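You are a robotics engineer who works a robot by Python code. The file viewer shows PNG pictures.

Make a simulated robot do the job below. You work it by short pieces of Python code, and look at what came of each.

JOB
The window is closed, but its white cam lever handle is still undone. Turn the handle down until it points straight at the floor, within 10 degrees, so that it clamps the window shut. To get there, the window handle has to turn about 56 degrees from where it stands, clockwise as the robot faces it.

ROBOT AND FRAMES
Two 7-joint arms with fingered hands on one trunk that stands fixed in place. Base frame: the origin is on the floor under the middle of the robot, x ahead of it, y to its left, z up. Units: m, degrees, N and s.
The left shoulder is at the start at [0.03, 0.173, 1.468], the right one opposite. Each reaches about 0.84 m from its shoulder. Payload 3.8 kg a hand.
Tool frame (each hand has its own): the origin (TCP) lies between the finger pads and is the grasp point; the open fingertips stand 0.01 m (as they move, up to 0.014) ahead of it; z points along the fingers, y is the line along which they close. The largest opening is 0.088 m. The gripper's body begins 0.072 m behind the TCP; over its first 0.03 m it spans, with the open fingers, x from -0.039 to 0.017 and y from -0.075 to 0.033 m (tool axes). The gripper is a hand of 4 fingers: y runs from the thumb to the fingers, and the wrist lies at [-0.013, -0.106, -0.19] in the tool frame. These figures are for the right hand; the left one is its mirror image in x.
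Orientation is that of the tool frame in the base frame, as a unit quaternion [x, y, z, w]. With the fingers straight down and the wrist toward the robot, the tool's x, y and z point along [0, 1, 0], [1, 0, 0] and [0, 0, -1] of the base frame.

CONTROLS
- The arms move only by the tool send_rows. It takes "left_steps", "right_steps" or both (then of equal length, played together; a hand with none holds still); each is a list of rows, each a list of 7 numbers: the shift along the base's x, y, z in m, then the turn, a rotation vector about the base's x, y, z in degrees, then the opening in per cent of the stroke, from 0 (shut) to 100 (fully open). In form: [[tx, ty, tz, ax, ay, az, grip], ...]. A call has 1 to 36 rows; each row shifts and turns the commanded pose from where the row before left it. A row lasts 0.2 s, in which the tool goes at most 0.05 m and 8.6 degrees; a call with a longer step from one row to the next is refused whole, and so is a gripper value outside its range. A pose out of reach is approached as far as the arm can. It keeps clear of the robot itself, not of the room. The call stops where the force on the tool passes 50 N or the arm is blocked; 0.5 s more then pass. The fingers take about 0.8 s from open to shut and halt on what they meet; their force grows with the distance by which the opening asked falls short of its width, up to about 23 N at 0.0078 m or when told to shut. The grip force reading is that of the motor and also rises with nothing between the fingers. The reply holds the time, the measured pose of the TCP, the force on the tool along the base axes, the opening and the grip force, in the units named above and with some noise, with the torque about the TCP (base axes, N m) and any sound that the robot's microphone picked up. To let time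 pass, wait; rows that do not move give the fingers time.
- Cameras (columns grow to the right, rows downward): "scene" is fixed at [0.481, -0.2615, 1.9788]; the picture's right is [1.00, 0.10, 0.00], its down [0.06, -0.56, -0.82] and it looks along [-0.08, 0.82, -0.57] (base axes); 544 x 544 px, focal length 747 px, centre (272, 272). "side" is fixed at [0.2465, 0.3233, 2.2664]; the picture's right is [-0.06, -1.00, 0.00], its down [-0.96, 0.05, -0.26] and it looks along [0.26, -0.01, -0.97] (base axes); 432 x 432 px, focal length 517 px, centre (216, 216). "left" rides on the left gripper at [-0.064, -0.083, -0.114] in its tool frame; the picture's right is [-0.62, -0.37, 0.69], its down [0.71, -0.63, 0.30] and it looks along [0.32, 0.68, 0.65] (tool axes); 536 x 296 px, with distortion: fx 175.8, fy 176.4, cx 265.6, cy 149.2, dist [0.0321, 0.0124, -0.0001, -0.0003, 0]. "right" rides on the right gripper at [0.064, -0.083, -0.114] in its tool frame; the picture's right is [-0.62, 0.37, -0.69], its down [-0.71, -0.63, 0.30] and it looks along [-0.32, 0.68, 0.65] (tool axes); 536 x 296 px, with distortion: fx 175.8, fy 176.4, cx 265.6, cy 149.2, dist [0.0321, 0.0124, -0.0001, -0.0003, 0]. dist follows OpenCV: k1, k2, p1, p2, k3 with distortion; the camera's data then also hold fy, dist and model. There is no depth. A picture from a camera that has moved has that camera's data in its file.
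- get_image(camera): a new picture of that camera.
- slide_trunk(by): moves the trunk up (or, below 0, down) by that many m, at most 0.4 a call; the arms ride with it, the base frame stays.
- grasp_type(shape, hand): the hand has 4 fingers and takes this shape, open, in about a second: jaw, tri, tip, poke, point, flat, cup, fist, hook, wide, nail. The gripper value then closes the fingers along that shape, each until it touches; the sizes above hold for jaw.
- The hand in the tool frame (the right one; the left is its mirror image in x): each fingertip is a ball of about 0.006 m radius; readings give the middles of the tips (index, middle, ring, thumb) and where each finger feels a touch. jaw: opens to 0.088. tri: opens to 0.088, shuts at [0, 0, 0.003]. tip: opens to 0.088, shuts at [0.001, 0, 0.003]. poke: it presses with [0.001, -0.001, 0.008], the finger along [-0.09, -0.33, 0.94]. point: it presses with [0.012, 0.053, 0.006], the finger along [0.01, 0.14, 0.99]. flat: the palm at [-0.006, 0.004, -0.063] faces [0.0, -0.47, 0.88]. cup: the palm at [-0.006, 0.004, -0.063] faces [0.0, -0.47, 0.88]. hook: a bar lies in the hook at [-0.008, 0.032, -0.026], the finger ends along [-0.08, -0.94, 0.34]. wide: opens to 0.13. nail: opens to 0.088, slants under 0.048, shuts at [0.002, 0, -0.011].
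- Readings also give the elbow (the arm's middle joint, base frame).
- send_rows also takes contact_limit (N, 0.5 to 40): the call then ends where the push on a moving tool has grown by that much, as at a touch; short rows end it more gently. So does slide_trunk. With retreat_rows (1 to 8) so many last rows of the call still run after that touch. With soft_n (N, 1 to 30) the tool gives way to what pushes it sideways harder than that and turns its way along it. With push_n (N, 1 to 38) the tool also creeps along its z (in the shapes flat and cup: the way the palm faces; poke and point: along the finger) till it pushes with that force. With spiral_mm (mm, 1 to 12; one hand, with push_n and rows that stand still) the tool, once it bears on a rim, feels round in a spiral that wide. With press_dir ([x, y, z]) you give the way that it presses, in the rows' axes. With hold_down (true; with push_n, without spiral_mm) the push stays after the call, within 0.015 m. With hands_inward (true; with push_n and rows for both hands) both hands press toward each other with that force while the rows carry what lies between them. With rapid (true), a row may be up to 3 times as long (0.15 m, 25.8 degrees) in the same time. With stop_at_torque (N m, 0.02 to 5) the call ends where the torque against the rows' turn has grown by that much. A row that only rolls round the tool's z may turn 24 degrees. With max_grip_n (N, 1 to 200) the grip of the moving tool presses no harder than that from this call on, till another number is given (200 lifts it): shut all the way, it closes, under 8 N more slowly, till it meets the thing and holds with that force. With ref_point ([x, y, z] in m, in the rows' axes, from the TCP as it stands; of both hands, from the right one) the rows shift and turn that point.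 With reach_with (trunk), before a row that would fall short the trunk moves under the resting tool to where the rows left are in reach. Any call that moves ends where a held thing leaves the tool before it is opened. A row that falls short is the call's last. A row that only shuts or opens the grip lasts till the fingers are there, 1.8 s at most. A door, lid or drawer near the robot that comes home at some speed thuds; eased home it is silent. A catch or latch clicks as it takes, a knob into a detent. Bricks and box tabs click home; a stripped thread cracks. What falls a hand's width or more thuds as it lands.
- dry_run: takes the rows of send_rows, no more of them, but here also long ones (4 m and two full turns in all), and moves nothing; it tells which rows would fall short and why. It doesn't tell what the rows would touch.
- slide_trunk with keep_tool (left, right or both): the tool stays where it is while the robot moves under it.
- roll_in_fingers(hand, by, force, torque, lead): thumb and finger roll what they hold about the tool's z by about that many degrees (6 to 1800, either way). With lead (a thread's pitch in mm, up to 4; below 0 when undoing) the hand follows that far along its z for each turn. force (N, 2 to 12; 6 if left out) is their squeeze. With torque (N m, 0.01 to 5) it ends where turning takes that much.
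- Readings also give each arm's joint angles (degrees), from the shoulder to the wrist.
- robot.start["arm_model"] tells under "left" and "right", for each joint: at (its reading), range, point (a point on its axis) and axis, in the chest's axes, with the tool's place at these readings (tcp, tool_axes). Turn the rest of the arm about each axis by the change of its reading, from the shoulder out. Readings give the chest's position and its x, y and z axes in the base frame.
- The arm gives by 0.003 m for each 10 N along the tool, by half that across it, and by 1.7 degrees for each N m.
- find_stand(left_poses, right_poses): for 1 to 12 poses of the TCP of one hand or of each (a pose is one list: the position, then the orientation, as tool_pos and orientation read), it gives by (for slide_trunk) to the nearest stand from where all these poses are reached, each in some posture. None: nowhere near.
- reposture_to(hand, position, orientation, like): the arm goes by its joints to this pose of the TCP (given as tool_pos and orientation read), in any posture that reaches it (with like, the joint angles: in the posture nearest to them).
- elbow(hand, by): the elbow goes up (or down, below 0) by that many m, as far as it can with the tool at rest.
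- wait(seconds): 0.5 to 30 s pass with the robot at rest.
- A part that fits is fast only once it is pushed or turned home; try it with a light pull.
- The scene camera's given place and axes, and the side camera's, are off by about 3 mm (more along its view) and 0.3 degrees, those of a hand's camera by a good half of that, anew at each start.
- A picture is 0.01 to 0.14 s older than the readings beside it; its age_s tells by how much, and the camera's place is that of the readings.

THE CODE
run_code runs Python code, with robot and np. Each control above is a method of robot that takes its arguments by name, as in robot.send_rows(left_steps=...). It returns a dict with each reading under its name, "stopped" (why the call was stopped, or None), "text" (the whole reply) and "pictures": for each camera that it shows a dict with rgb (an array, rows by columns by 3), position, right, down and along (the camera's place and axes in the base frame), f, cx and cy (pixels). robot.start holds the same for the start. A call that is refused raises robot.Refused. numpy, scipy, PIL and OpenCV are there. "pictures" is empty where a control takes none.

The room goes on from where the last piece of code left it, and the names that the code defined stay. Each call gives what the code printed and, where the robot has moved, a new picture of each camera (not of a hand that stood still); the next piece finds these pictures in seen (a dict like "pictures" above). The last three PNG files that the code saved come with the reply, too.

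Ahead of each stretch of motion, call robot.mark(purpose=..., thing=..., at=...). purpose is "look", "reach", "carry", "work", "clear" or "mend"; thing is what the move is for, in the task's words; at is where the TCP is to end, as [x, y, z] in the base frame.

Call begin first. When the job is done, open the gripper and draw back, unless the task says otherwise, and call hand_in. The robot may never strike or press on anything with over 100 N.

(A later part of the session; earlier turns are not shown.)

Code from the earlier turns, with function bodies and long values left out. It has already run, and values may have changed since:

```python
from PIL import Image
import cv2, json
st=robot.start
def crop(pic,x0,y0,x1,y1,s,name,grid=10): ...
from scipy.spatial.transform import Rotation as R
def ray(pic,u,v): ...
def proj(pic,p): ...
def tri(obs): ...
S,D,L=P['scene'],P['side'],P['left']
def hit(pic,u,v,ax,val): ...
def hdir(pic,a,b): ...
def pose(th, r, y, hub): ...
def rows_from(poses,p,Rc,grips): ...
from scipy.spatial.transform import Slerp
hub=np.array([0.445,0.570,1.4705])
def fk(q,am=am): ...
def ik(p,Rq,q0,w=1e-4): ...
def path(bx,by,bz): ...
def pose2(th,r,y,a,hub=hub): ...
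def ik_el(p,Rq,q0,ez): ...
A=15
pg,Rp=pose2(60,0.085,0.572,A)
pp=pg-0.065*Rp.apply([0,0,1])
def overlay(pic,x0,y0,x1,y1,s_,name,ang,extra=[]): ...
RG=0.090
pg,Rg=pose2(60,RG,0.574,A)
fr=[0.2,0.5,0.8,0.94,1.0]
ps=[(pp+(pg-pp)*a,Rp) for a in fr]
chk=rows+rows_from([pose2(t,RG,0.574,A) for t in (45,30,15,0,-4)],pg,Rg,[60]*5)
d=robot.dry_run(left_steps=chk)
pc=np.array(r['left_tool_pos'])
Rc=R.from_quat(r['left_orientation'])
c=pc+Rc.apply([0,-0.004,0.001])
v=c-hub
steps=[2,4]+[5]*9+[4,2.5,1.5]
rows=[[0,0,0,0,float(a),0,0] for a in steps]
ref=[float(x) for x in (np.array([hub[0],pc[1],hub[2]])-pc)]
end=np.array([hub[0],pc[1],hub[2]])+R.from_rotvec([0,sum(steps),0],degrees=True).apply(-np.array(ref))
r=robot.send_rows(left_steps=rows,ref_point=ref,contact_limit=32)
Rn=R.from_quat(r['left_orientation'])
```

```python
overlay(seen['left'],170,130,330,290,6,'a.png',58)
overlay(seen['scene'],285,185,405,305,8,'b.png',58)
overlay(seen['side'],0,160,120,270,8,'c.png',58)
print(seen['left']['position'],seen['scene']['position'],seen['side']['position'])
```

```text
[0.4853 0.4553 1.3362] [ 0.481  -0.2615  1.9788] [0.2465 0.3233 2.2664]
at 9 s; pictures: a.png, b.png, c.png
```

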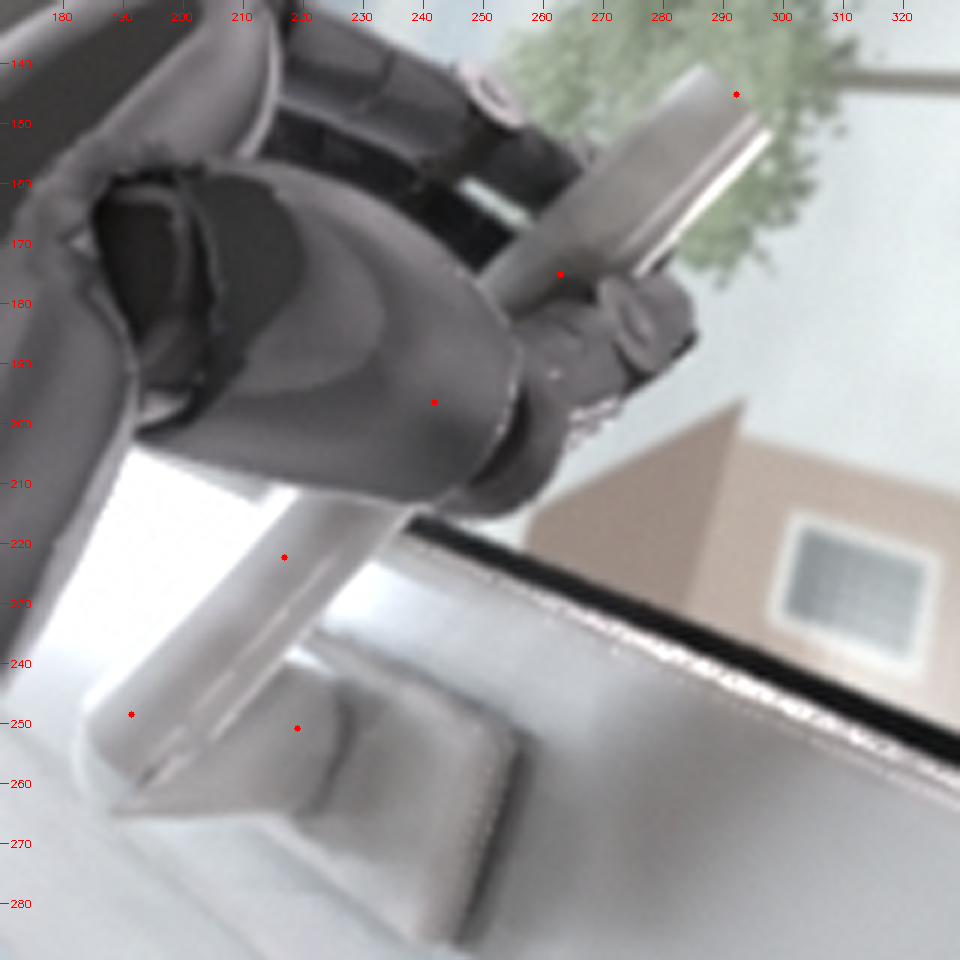

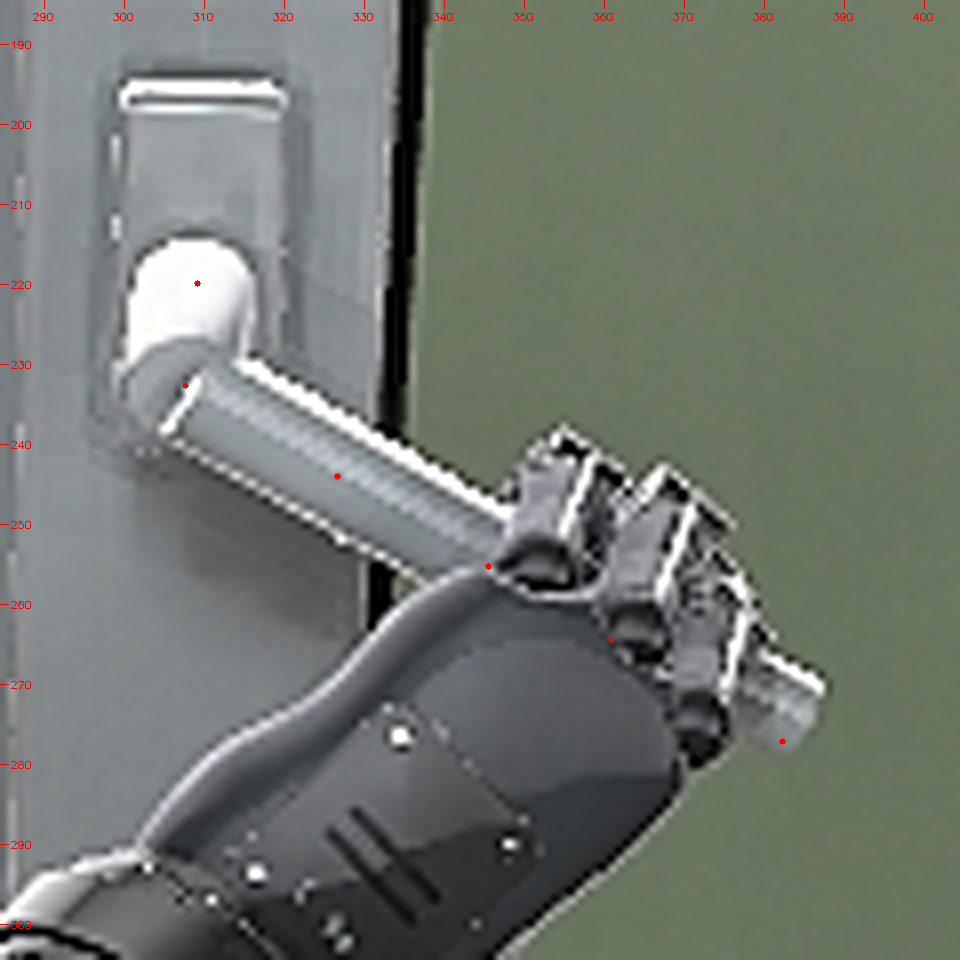

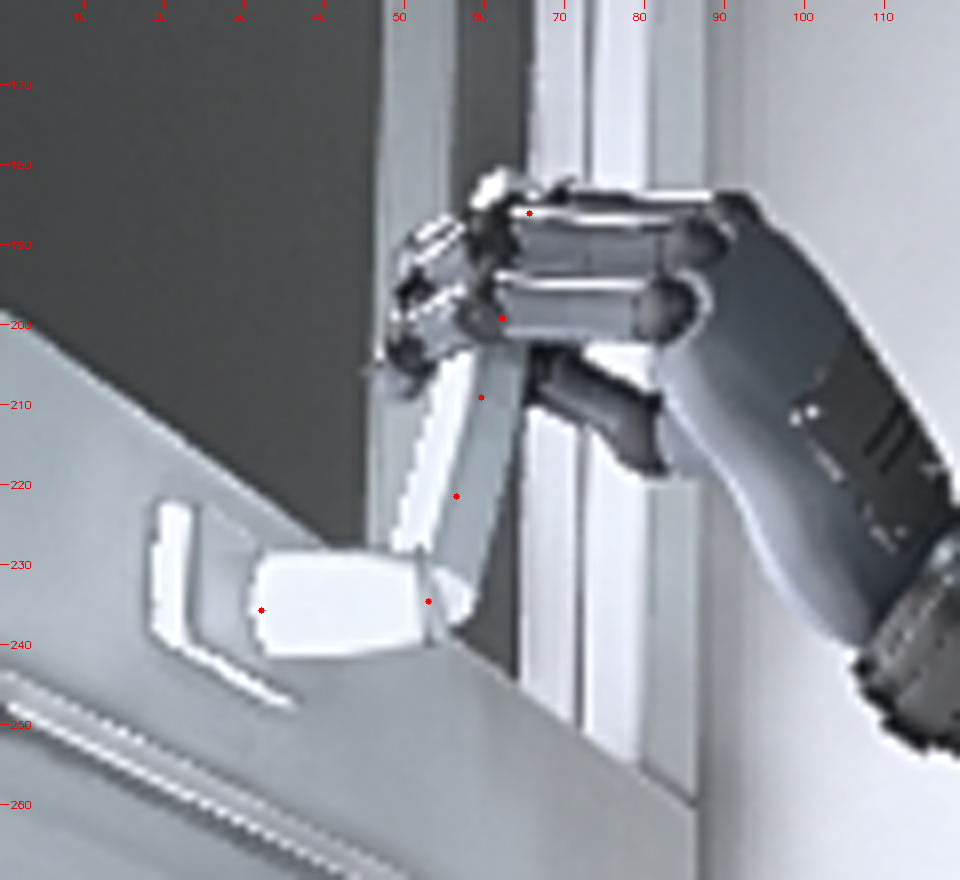

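```python
def shift(a,b,box_):
    x0,y0,x1,y1=box_
    g=lambda p:cv2.GaussianBlur(cv2.cvtColor(p['rgb'],cv2.COLOR_RGB2GRAY).astype(np.float32),(0,0),0.8)
    A_,B_=g(a),g(b)
    W=np.array([[1,0,x0],[0,1,y0]],np.float32)
    try:
        cc,W=cv2.findTransformECC(A_[y0:y1,x0:x1],B_,W,cv2.MOTION_TRANSLATION,(3,200,1e-6),None,1)
        return (W[:,2]-[x0,y0]).round(2),round(cc,3)
    except Exception as e: return None
D2=robot.get_image(camera='side')['pictures']['side'];S2=robot.get_image(camera='scene')['pictures']['scene']
for n,b in dict(plate=(12,215,45,252),bin=(225,5,300,100),desk=(340,5,425,100),sillcorner=(100,70,145,110),sashcorner=(45,100,80,135),hinge=(72,70,95,105),chair=(270,115,350,170)).items(): print('side',n,shift(D,D2,b))
for n,b in dict(plate=(292,188,328,226),tip=(379,262,395,282),glasscorner=(515,375,543,420),stile=(325,20,355,150),mull=(250,20,295,150),sill=(400,490,540,540),sashlow=(350,360,500,440)).items(): print('scene',n,shift(S,S2,b))
def diff(a,b,name,s_=2):
    d=a['rgb'].astype(int).mean(2)-b['rgb'].astype(int).mean(2)
    Image.fromarray(cv2.resize(np.clip(128+3*d,0,255).astype(np.uint8),None,fx=s_,fy=s_,interpolation=cv2.INTER_NEAREST)).save(name)
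diff(S,S2,'a.png');diff(D,D2,'b.png')
```

```text
side plate (array([ 0.71, -0.13]), 0.993)
side bin (array([0.03, 0.01]), 1.0)
side desk (array([-0.01, -0.02]), 0.999)
side sillcorner (array([-0.  , -0.02]), 1.0)
side sashcorner (array([0.13, 0.07]), 0.999)
side hinge (array([ 0.02, -0.02]), 0.999)
side chair (array([ 0.01, -0.01]), 0.999)
scene plate (array([-0.08,  0.5 ]), 0.98)
scene tip (array([1.37, 0.95]), 0.888)
scene glasscorner (array([-0.05,  0.12]), 0.999)
scene stile (array([-0.01, -1.57]), 0.999)
scene mull (array([-0.02, -1.24]), 0.991)
scene sill (array([-0.12, -0.01]), 1.0)
scene sashlow (array([-4.03,  0.08]), 0.997)
at 9 s; pictures: a.png, b.png
```

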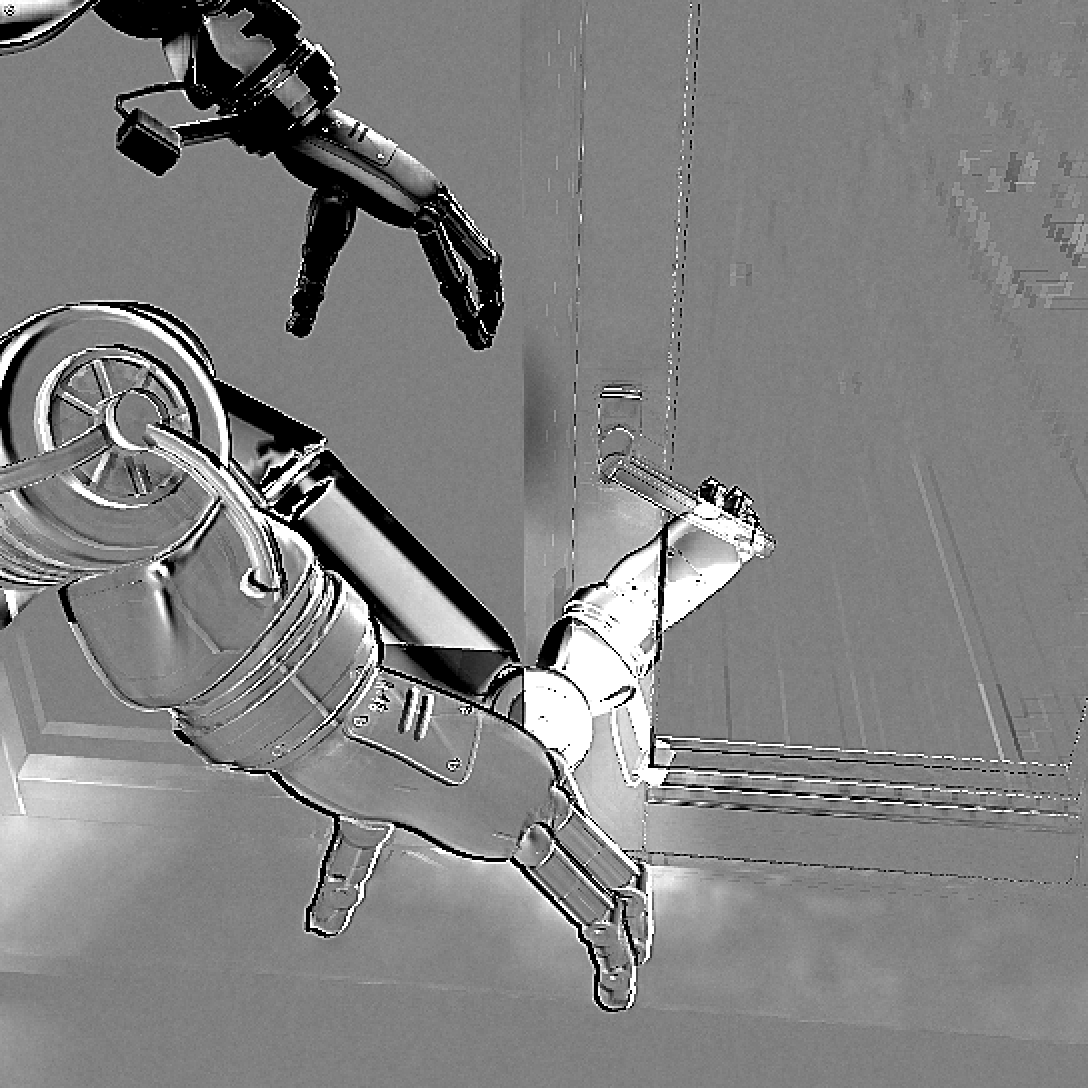

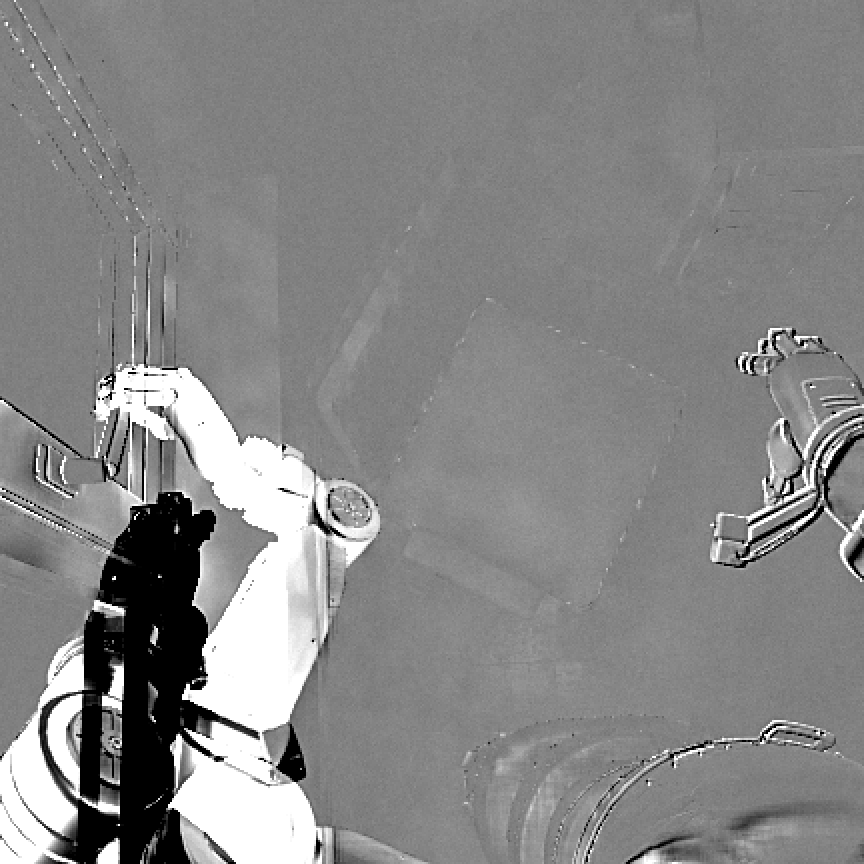

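```python
pr=np.array(st['right_tool_pos']);Rr=R.from_quat(st['right_orientation'])
def totool(u,v,xt): return Rr.inv().apply(hit(S,u,v,1,pr[1]+xt)-pr)
for n,(u,v,xt) in dict(mcp=(266,424,-0.028),pip=(299,467,-0.028),dip=(306,490,-0.028),tip=(307,498,-0.023),palm1=(205,413,-0.03),palm2=(250,430,-0.03),thumbtip=(163,459,0)).items(): print(n,totool(u,v,xt))
crop(S,130,330,340,520,5,'a.png',10)
crop(S,120,40,270,190,6,'b.png',10)
# depth of sash face and glass
print('stile face/right edge', tri([(S,310,194),(D,18.5,230)]))
n1=np.cross(ray(S,334,180)[1],ray(S,328.5,290)[1]);n2=np.cross(ray(D,2,200)[1],ray(D,70,250)[1])
print('stile right edge',np.linalg.solve(np.array([n1,n2,[0,0,1]]),[n1@S['position'],n2@D['position'],1.42]))
n1=np.cross(ray(S,288,180)[1],ray(S,286,290)[1]);n2=np.cross(ray(D,0,244)[1],ray(D,50,269)[1])
print('stile left edge',np.linalg.solve(np.array([n1,n2,[0,0,1]]),[n1@S['position'],n2@D['position'],1.42]))
crop(seen['side'],0,170,130,330,6,'c.png',10)
```

```text
mcp [-0.028   0.024  -0.0705]
pip [-0.028   0.0446 -0.0347]
dip [-0.028   0.0495 -0.0135]
tip [-0.023   0.0502  0.0004]
palm1 [-0.03   -0.0123 -0.0781]
palm2 [-0.03    0.0145 -0.0665]
thumbtip [ 0.     -0.051   0.0001]
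stile face/right edge (array([0.4455, 0.6114, 1.5055]), [0.0009, 0.0009])
stile right edge [0.4755 0.6145 1.42  ]
stile left edge [0.4145 0.6164 1.42  ]
at 9 s; pictures: a.png, b.png, c.png
```

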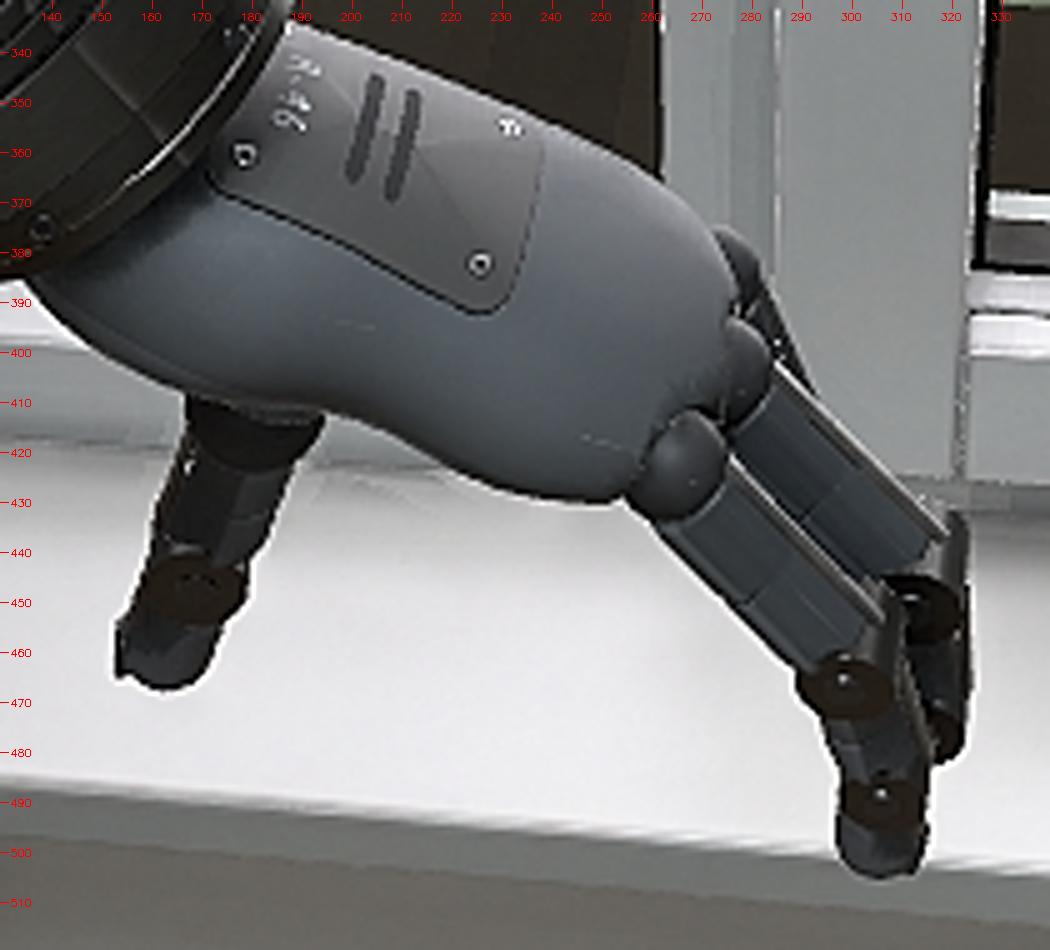

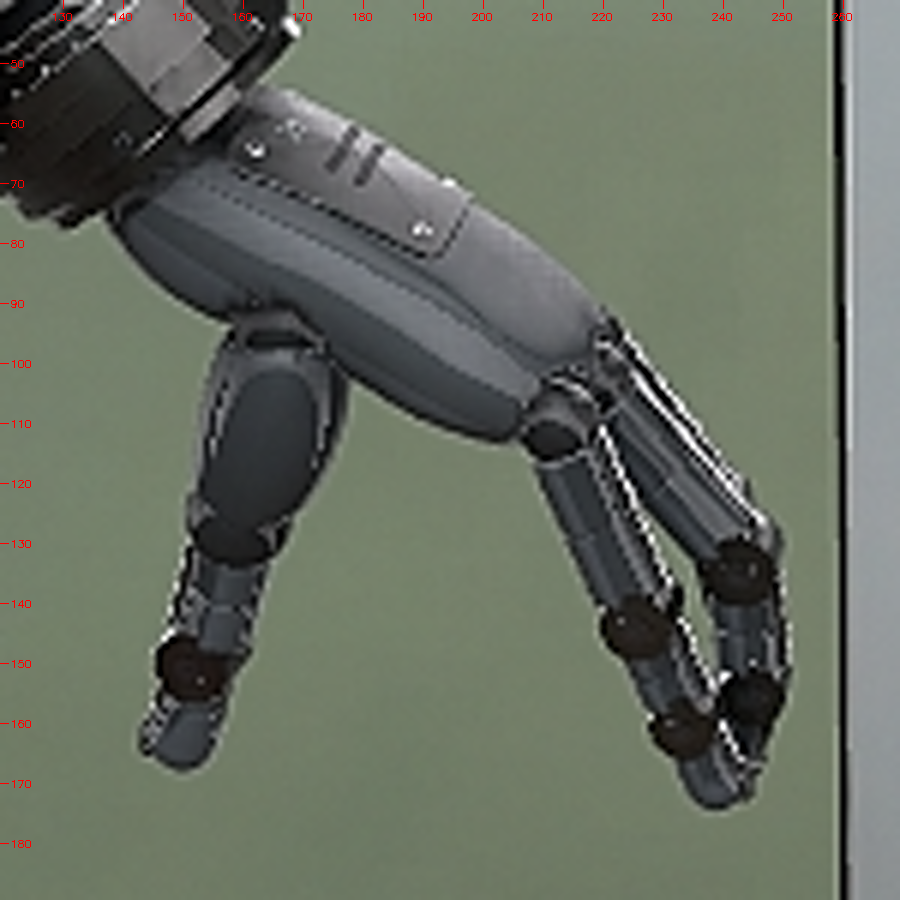

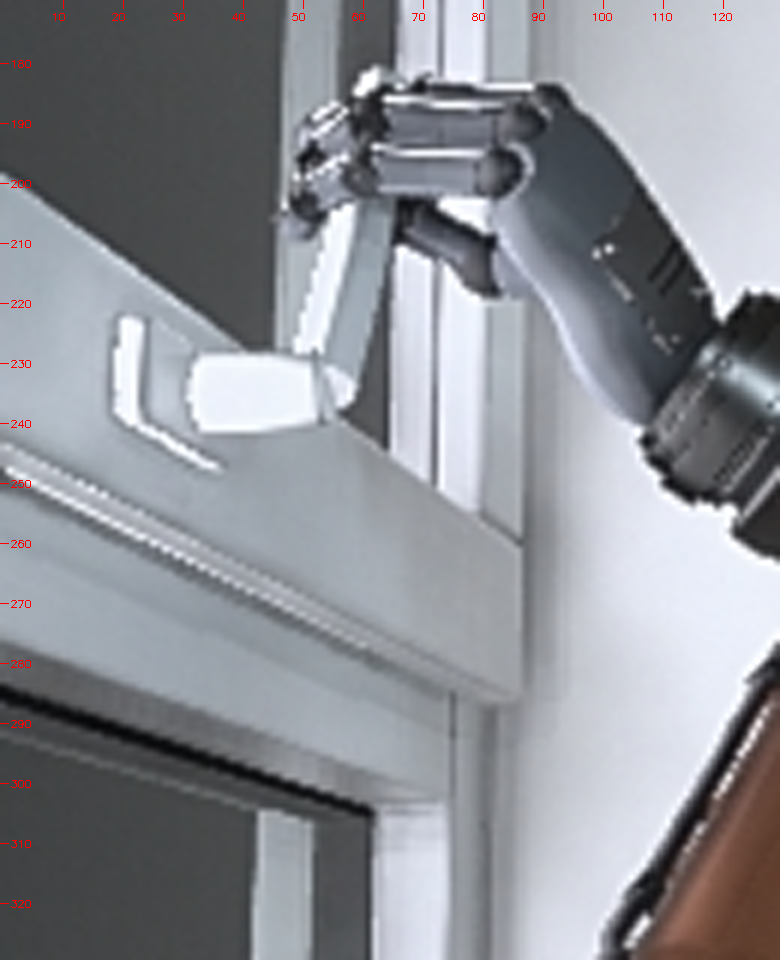

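```python
hub=np.array([0.4455,0.572,1.4695]); TH=59.3; A2=8
def lev(th,r): return hub+R.from_rotvec([0,-th,0],degrees=True).apply([0,0,-r])
def pose3(th,r,loc,a=A2):
    Rq=pose2(th,r,0.57,a)[1]; return lev(th,r)-Rq.apply(loc),Rq
pn=np.array(r['left_tool_pos'])-np.array([0.002,0.003,0.001]);Rn=R.from_quat(r['left_orientation'])
pw,Rw=pose3(TH,0.097,[0,0.003,0.028])
sl=Slerp([0,1],R.concatenate([Rn,Rw]))
ps=[(pn+(pw-pn)*a,sl(a)) for a in (0.15,0.45,0.8,1.0)]
rows=rows_from(ps,pn,Rn,[70]*4);print(np.array(rows),pw)
d=robot.dry_run(left_steps=rows);print(d['text'])
if 'every row is in reach' in d['text']:
    robot.mark(purpose='mend',thing='window handle',at=[float(x) for x in pw])
    r=robot.send_rows(left_steps=[[0,0,0,0,0,0,70]]);print(r['stopped'],r['left_tool_pos'],r['left_contact_force'],r['left_fingertips'])
    pn=np.array(r['left_tool_pos']);Rn=R.from_quat(r['left_orientation']);sl=Slerp([0,1],R.concatenate([Rn,Rw]))
    rows=rows_from([(pn+(pw-pn)*a,sl(a)) for a in (0.15,0.45,0.8,1.0)],pn,Rn,[70]*4)
    r=robot.send_rows(left_steps=rows);print(r['stopped'],r['left_tool_pos'],r['left_contact_force'])
    if r['stopped'] is None:
        r=robot.grasp_type(shape='hook',hand='left');print(r['text'])
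```

```text
[[ 0.0013 -0.0052  0.      0.639  -1.7277  0.827  70.    ]
 [ 0.0026 -0.0104  0.      1.2779 -3.4554  1.654  70.    ]
 [ 0.0031 -0.0122  0.      1.4909 -4.0313  1.9296 70.    ]
 [ 0.0017 -0.007   0.      0.852  -2.3036  1.1026 70.    ]] [0.524  0.5443 1.4194]
every row is in reach
left fingertips at the last pose, as now bent (base frame): [[0.534, 0.548, 1.427], [0.516, 0.546, 1.425], [0.503, 0.546, 1.431], [0.524, 0.542, 1.416]]
None [0.5178, 0.5832, 1.4211] [0.7, 0.3, -0.7] [[-0.0052, 0.0369, 0.0048], [0.0088, 0.0371, 0.0028], [0.0226, 0.0375, 0.0009], [0.0003, -0.037, 0.0019]]
None [0.5215, 0.5379, 1.4191] [-0.8, 0.3, 0.4]
time: 14.2
left_tool_pos: [0.5217, 0.5381, 1.4189]
left_orientation: [0.234, 0.692, 0.668, -0.142]
left_contact_force: [0.2, 1.3, 0.3]
left_ft_torque: [-0.01, -0.01, 0.03]
left_opening: 0.0399
left_finger_force: 0.1
left_shape: hook
left_fingertips: [[-0.0067, 0.0297, -0.0134], [0.0091, 0.0326, -0.0079], [0.0245, 0.0287, -0.012], [-0.0402, 0.0412, -0.0354]]
left_joint angles: [58.2, 60.1, 43.7, 98.8, -12.4, -108.0, -92.6]
left_elbow: [0.2028, 0.4411, 1.5195]
right_tool_pos: [0.421, 0.0821, 1.5796]
right_orientation: [0.707, 0.707, 0.0, 0.0]
right_contact_force: [-0.7, -0.3, -0.1]
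right_ft_torque: [0.02, 0.01, 0.0]
right_opening: 0.0876
right_finger_force: 0.1
right_shape: jaw
right_fingertips: [[0.0046, 0.0492, 0.0026], [-0.0088, 0.0495, 0.0034], [-0.0232, 0.0494, 0.0005], [0.0, -0.0497, 0.0006]]
right_joint angles: [-50.8, 21.3, -2.0, 92.7, -45.4, 61.2, 63.3]
right_elbow: [0.1224, -0.1607, 1.7794]
trunk travel left (down, up): [-0.477, 0.113]
chest position: [0.0005, 0.0003, 1.4698]
chest axes: [[1.0, 0.0, -0.0003], [0.0, 1.0, -0.0001], [0.0003, 0.0001, 1.0]]
at 14 s; pictures: scene, left, side
```

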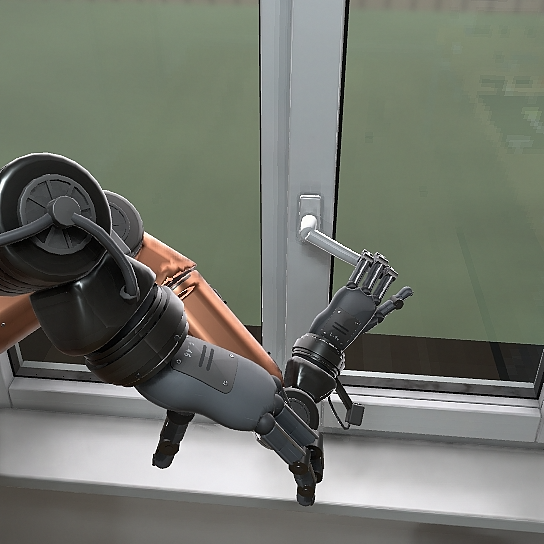

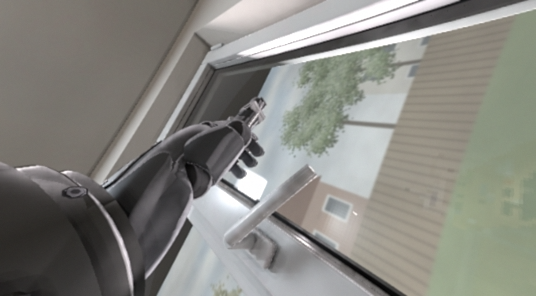

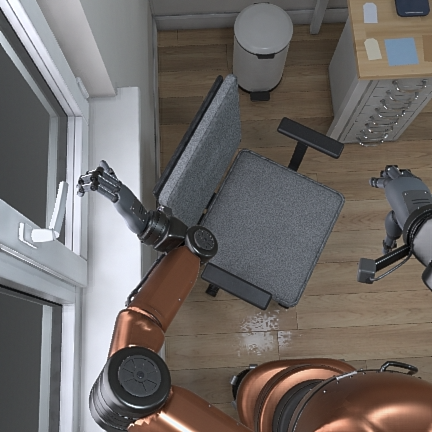

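```python
D3=seen['side'];S3=seen['scene']
print('side plate',shift(D,D3,(12,215,45,252)),'tip',shift(D,D3,(52,174,70,195)))
print('scene plate',shift(S,S3,(292,188,328,226)))
overlay(seen['left'],200,90,340,280,5,'a.png',TH)
overlay(seen['side'],10,140,150,260,7,'b.png',TH)
overlay(seen['scene'],290,190,430,350,6,'c.png',TH)
pn=np.array(r['left_tool_pos']);Rn=R.from_quat(r['left_orientation'])
for k in (0.06,0.097,0.12): print(k,Rn.inv().apply(lev(TH,k)-pn))
```

```text
side plate (array([ 0.68, -0.16]), 0.994) tip (array([ 0.49, -0.2 ]), 0.98)
scene plate (array([-0.09,  0.5 ]), 0.982)
0.06 [0.0356 0.0044 0.0294]
0.097 [-0.001   0.0046  0.0344]
0.12 [-0.0238  0.0046  0.0374]
at 14 s; pictures: a.png, b.png, c.png
```

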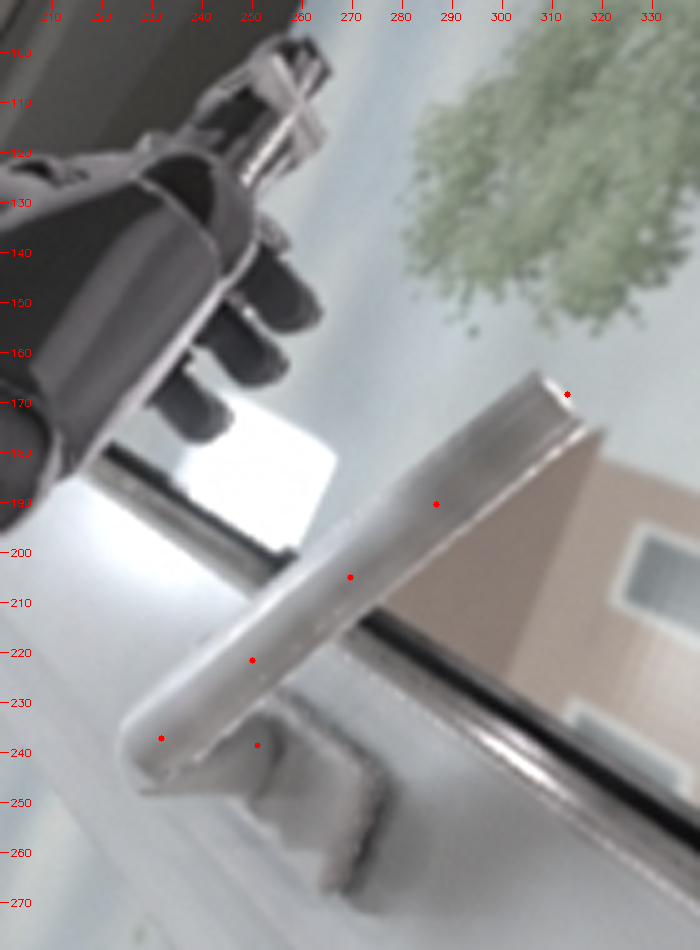

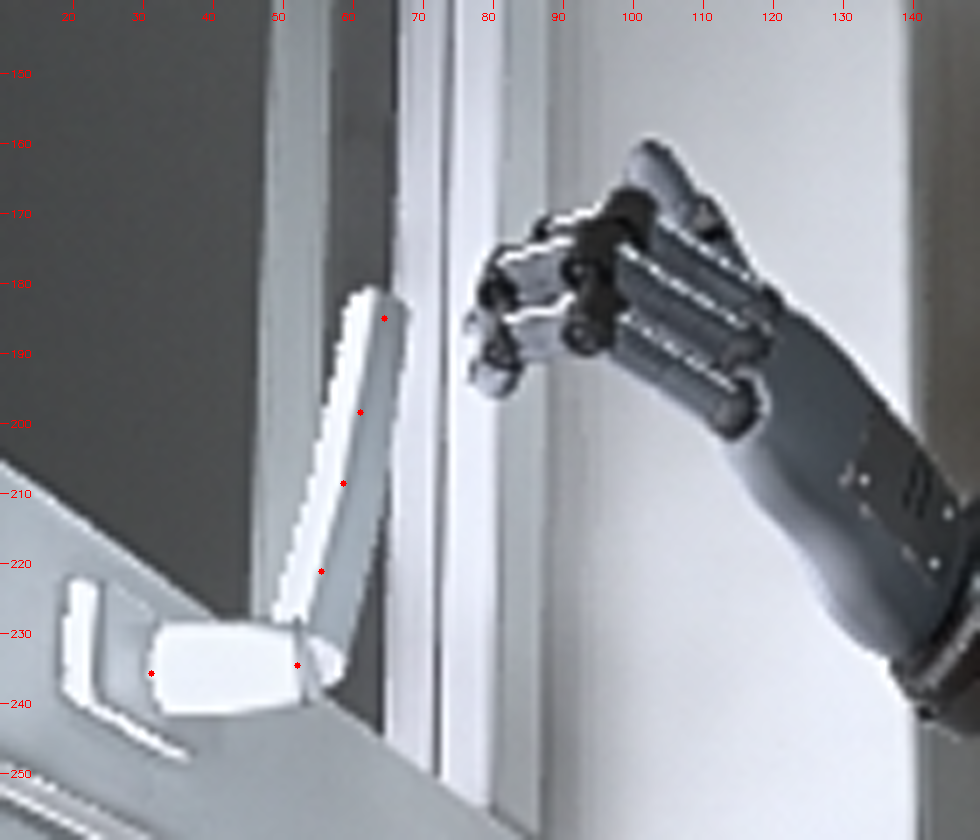

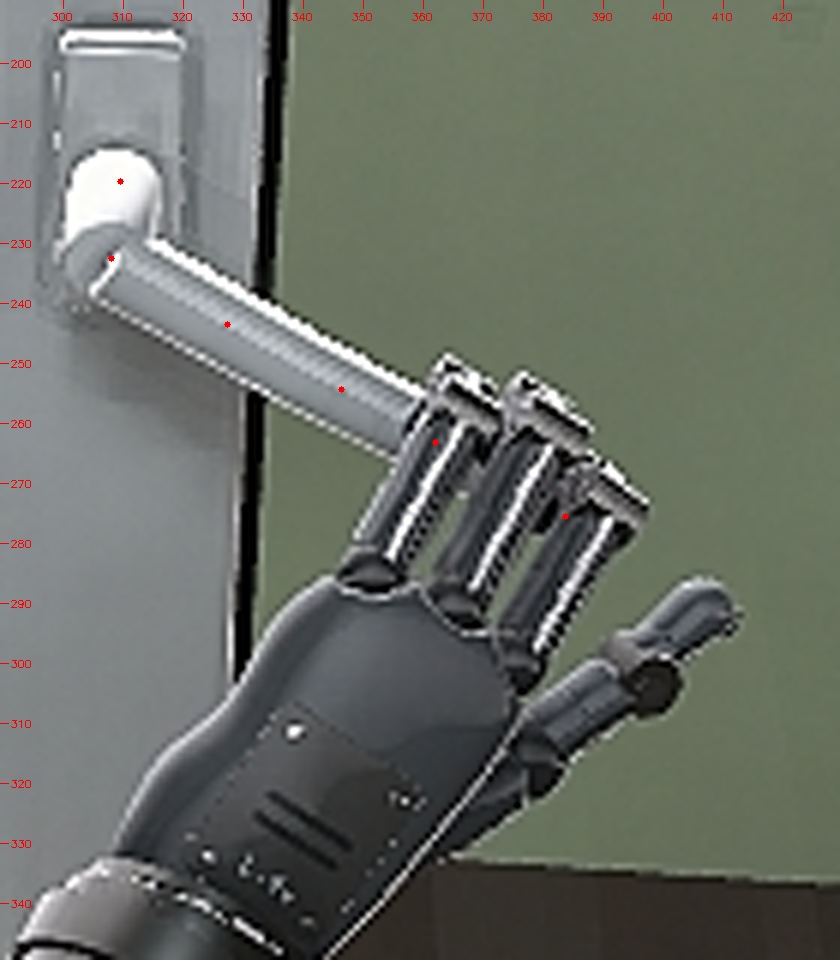

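```python
n1=np.cross(ray(D,67.5,117)[1],ray(D,63.5,243)[1]);n2=np.cross(ray(S,326,383)[1],ray(S,540,399)[1])
print('glass edge',np.linalg.solve(np.array([n1,n2,[1,0,0]]),[n1@D['position'],n2@S['position'],0.55]))
hub=np.array([0.4455,0.571,1.4695]); RH=0.087
locs=[(0.008,0.005,0.02),(0.008,0.005,-0.002),(0.008,0.007,-0.022),(0.008,0.014,-0.033),(0.008,0.018,-0.038)]
ps=[pose3(TH,RH,l) for l in locs]
rows=rows_from(ps,pn,Rn,[100]*5);print(np.array(rows))
p1,R1=ps[-1]
chk=rows+rows_from([pose3(t,RH,(0.008,0.018,-0.052)) for t in (TH,45,30,15,0,-6)],p1,R1,[100]*6)
d=robot.dry_run(left_steps=chk);print(d['text'])
if 'every row is in reach' in d['text']:
    robot.mark(purpose='reach',thing='window handle',at=[float(x) for x in p1+[0,0.01,0]])
    r=robot.send_rows(left_steps=rows);print(r['stopped'],r['left_tool_pos'],r['left_contact_force'],r['left_fingertips'],r.get('left_touch'))
    if r['stopped'] is None and np.linalg.norm(r['left_contact_force'])<4:
        r=robot.send_rows(left_steps=[[0,0.003,0,0,0,0,100]]*6,contact_limit=8);print(r['text'])
```

```text
glass edge [0.55   0.6499 1.1348]
[[  0.0005   0.012   -0.0007  -0.245   -0.2013  -0.1926 100.    ]
 [  0.0026   0.0218  -0.0016   0.       0.       0.     100.    ]
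 [  0.0014   0.0198  -0.0031   0.       0.       0.     100.    ]
 [ -0.0023   0.0109  -0.0068   0.       0.       0.     100.    ]
 [ -0.0014   0.005   -0.0038   0.       0.       0.     100.    ]]
every row is in reach
left fingertips at the last pose, as now bent (base frame): [[0.444, 0.609, 1.361], [0.449, 0.616, 1.376], [0.447, 0.614, 1.392], [0.453, 0.582, 1.331]]
None [0.5221, 0.6093, 1.4019] [0.5, 0.1, -0.1] [[-0.0066, 0.0283, -0.0131], [0.0087, 0.0306, -0.0078], [0.0238, 0.0253, -0.0128], [-0.0425, 0.041, -0.0347]] None
time: 18.0
left_tool_pos: [0.5252, 0.6148, 1.4014]
left_orientation: [0.238, 0.691, 0.669, -0.135]
left_contact_force: [2.9, -3.5, -1.7]
left_ft_torque: [0.12, 0.03, 0.04]
left_opening: 0.0399
left_finger_force: 0.0
left_shape: hook
left_fingertips: [[-0.0066, 0.0283, -0.0131], [0.0087, 0.0306, -0.0078], [0.0238, 0.0253, -0.0128], [-0.0435, 0.0401, -0.0354]]
left_touch: [-, -, -, [-0.0291, 0.019, -0.0448]]
left_joint angles: [62.2, 62.1, 42.1, 87.1, -15.6, -96.1, -85.7]
left_elbow: [0.1918, 0.4531, 1.5005]
right_tool_pos: [0.4225, 0.0802, 1.5792]
right_orientation: [0.707, 0.707, -0.001, 0.0]
right_contact_force: [-1.2, 0.3, 0.1]
right_ft_torque: [0.04, 0.02, 0.02]
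right_opening: 0.0876
right_finger_force: 0.0
right_shape: jaw
right_fingertips: [[0.0046, 0.0492, 0.0026], [-0.0088, 0.0495, 0.0034], [-0.0232, 0.0494, 0.0005], [0.0, -0.0497, 0.0006]]
right_joint angles: [-50.9, 21.3, -2.0, 92.7, -45.4, 61.2, 63.3]
right_elbow: [0.1224, -0.1607, 1.7794]
left joints allow a turn about the tool's z of: [100.0, -140.0]
trunk travel left (down, up): [-0.477, 0.113]
chest position: [0.0012, -0.0002, 1.4695]
chest axes: [[1.0, 0.0, -0.0011], [0.0, 1.0, 0.0006], [0.0011, -0.0006, 1.0]]
stopped in row 6 (left hand): the force on the tool changed by as much as was asked; the commanded pose now lies on the row's line, as far along as the tool got
at 18 s; pictures: scene, left, side
```

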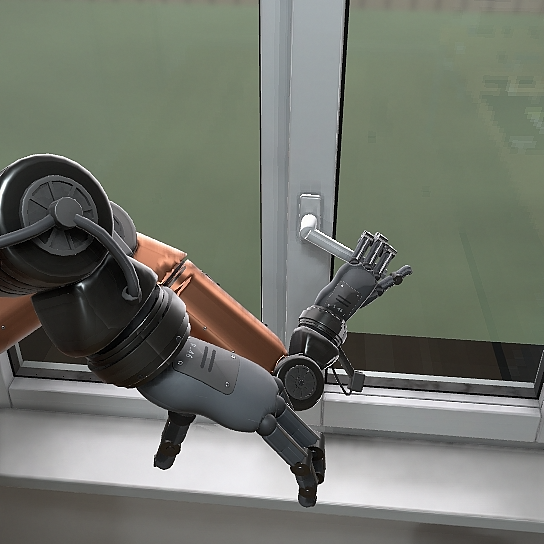

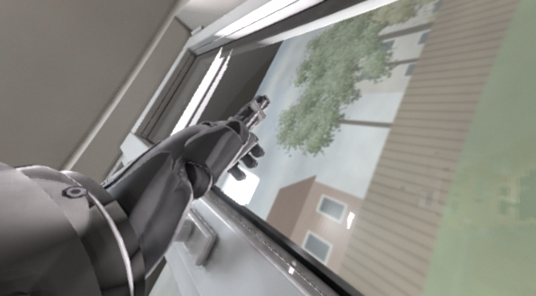

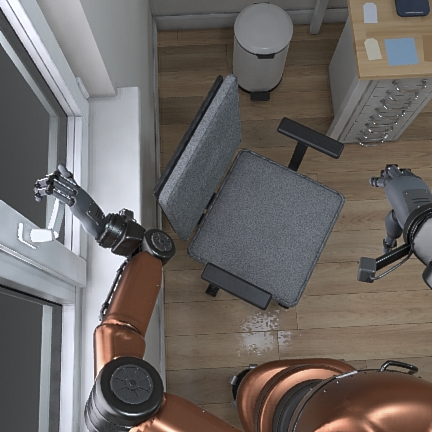

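```python
def status(r):
    pn=np.array(r['left_tool_pos']);Rn=R.from_quat(r['left_orientation'])
    Dn=robot.get_image(camera='side')['pictures']['side'];Sn=robot.get_image(camera='scene')['pictures']['scene']
    print('side plate',shift(D,Dn,(12,215,45,252)),'scene plate',shift(S,Sn,(292,188,328,226)))
    return pn,Rn,Dn,Sn
pn,Rn,Dn,Sn=status(r)
for k in (0.06,0.087,0.12): print(k,Rn.inv().apply(lev(TH,k)-pn))
overlay(Dn,10,150,130,260,8,'b.png',TH)
overlay(Sn,290,190,430,330,7,'c.png',TH)
```

```text
side plate (array([-0.02, -0.  ]), 1.0) scene plate (array([ 0.01, -0.  ]), 1.0)
0.06 [ 0.0363  0.0183 -0.0496]
0.087 [ 0.0096  0.0183 -0.0456]
0.12 [-0.023   0.0182 -0.0407]
at 18 s; pictures: b.png, c.png
```

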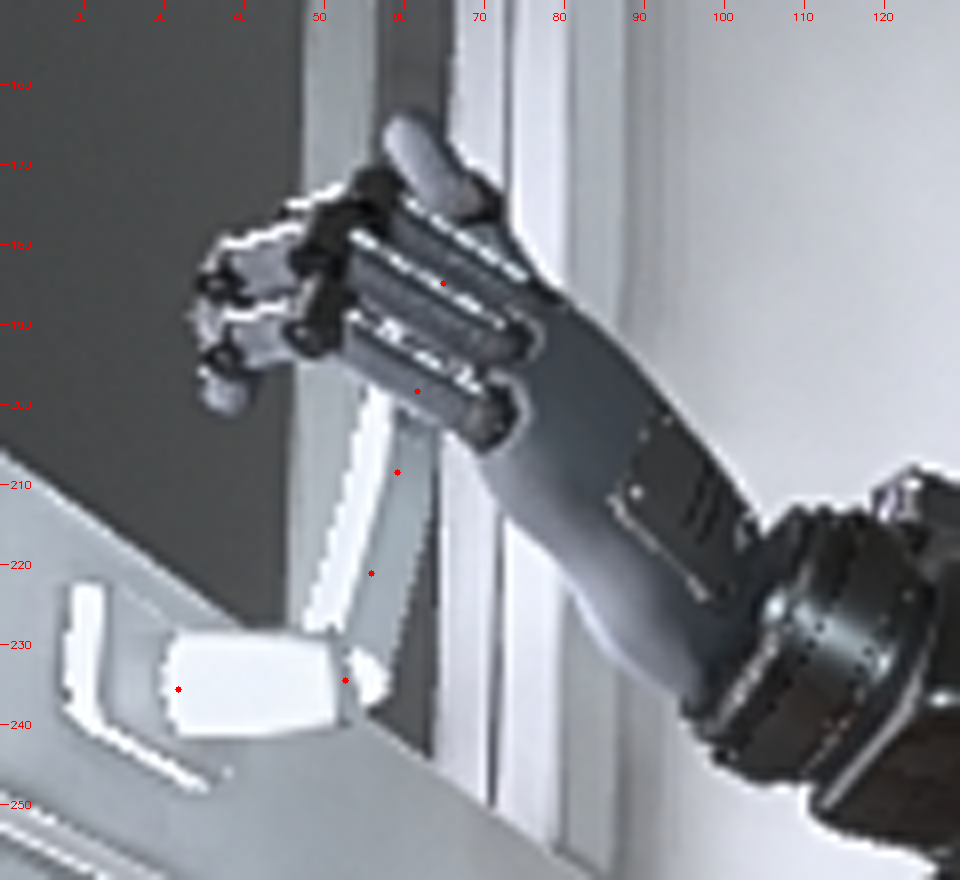

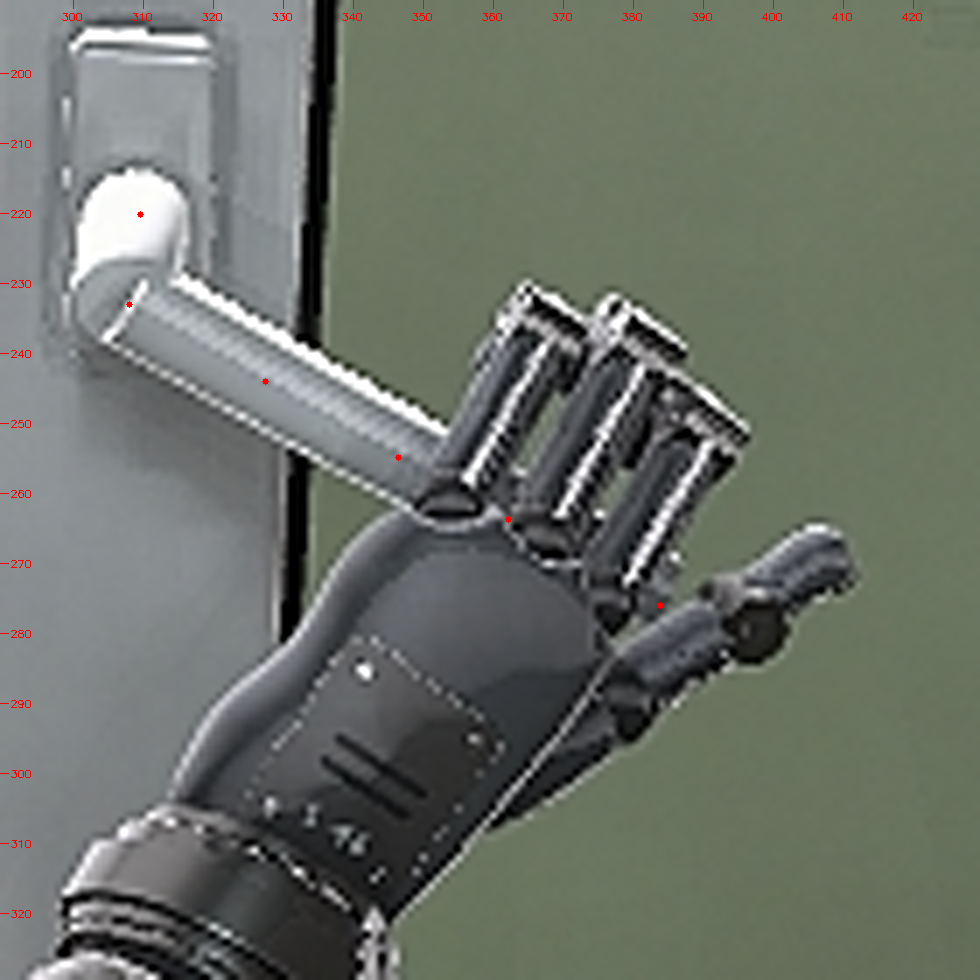

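```python
dvec=np.array([np.sin(np.radians(TH)),0,-np.cos(np.radians(TH))])
mv=0.005*dvec+np.array([0,0.001,0])
robot.mark(purpose='reach',thing='window handle',at=[float(x) for x in pn+mv])
r=robot.send_rows(left_steps=[[*map(float,mv),0,0,0,100],[0,0,0,0,0,0,0]]);print(r['text'])
pn,Rn,Dn,Sn=status(r)
for k in (0.06,0.087,0.12): print(k,Rn.inv().apply(lev(TH,k)-pn))
overlay(Dn,10,150,130,260,8,'b.png',TH)
overlay(Sn,290,190,430,330,7,'c.png',TH)
```

```text
time: 19.3
left_tool_pos: [0.5279, 0.6179, 1.4014]
left_orientation: [0.238, 0.691, 0.668, -0.136]
left_contact_force: [2.7, -2.4, 1.1]
left_ft_torque: [-0.08, 0.06, 0.07]
left_opening: 0.016
left_finger_force: 0.1
left_shape: hook
left_fingertips: [[-0.0057, 0.0058, -0.0347], [0.0078, 0.0054, -0.0343], [0.0233, 0.0117, -0.0218], [-0.0416, 0.0399, -0.0348]]
left_touch: [[-0.0073, 0.0244, -0.0471], [0.0088, 0.0243, -0.0488], -, [-0.0279, 0.0154, -0.0465]]
left_joint angles: [61.8, 62.5, 42.0, 85.9, -15.4, -95.5, -85.6]
left_elbow: [0.1925, 0.4543, 1.5028]
right_tool_pos: [0.4207, 0.0818, 1.5798]
right_orientation: [0.707, 0.707, -0.001, 0.0]
right_contact_force: [-0.3, -0.5, 0.4]
right_ft_torque: [0.01, -0.02, 0.02]
right_opening: 0.0876
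right_finger_force: 0.1
right_shape: jaw
right_fingertips: [[0.0046, 0.0492, 0.0026], [-0.0088, 0.0495, 0.0034], [-0.0232, 0.0494, 0.0005], [0.0, -0.0497, 0.0006]]
right_joint angles: [-50.9, 21.3, -2.0, 92.7, -45.4, 61.2, 63.3]
right_elbow: [0.1224, -0.1607, 1.7794]
left joints allow a turn about the tool's z of: [100.0, -100.0]
trunk travel left (down, up): [-0.477, 0.113]
chest position: [0.0007, -0.0008, 1.4693]
chest axes: [[1.0, -0.0001, -0.0006], [0.0001, 1.0, 0.0003], [0.0006, -0.0003, 1.0]]
side plate (array([-0.02, -0.03]), 1.0) scene plate (array([-0.01, -0.01]), 1.0)
0.06 [ 0.0382  0.0168 -0.053 ]
0.087 [ 0.0115  0.0168 -0.049 ]
0.12 [-0.0211  0.0168 -0.0442]
at 19 s; pictures: scene, left, side, b.png, c.png
```

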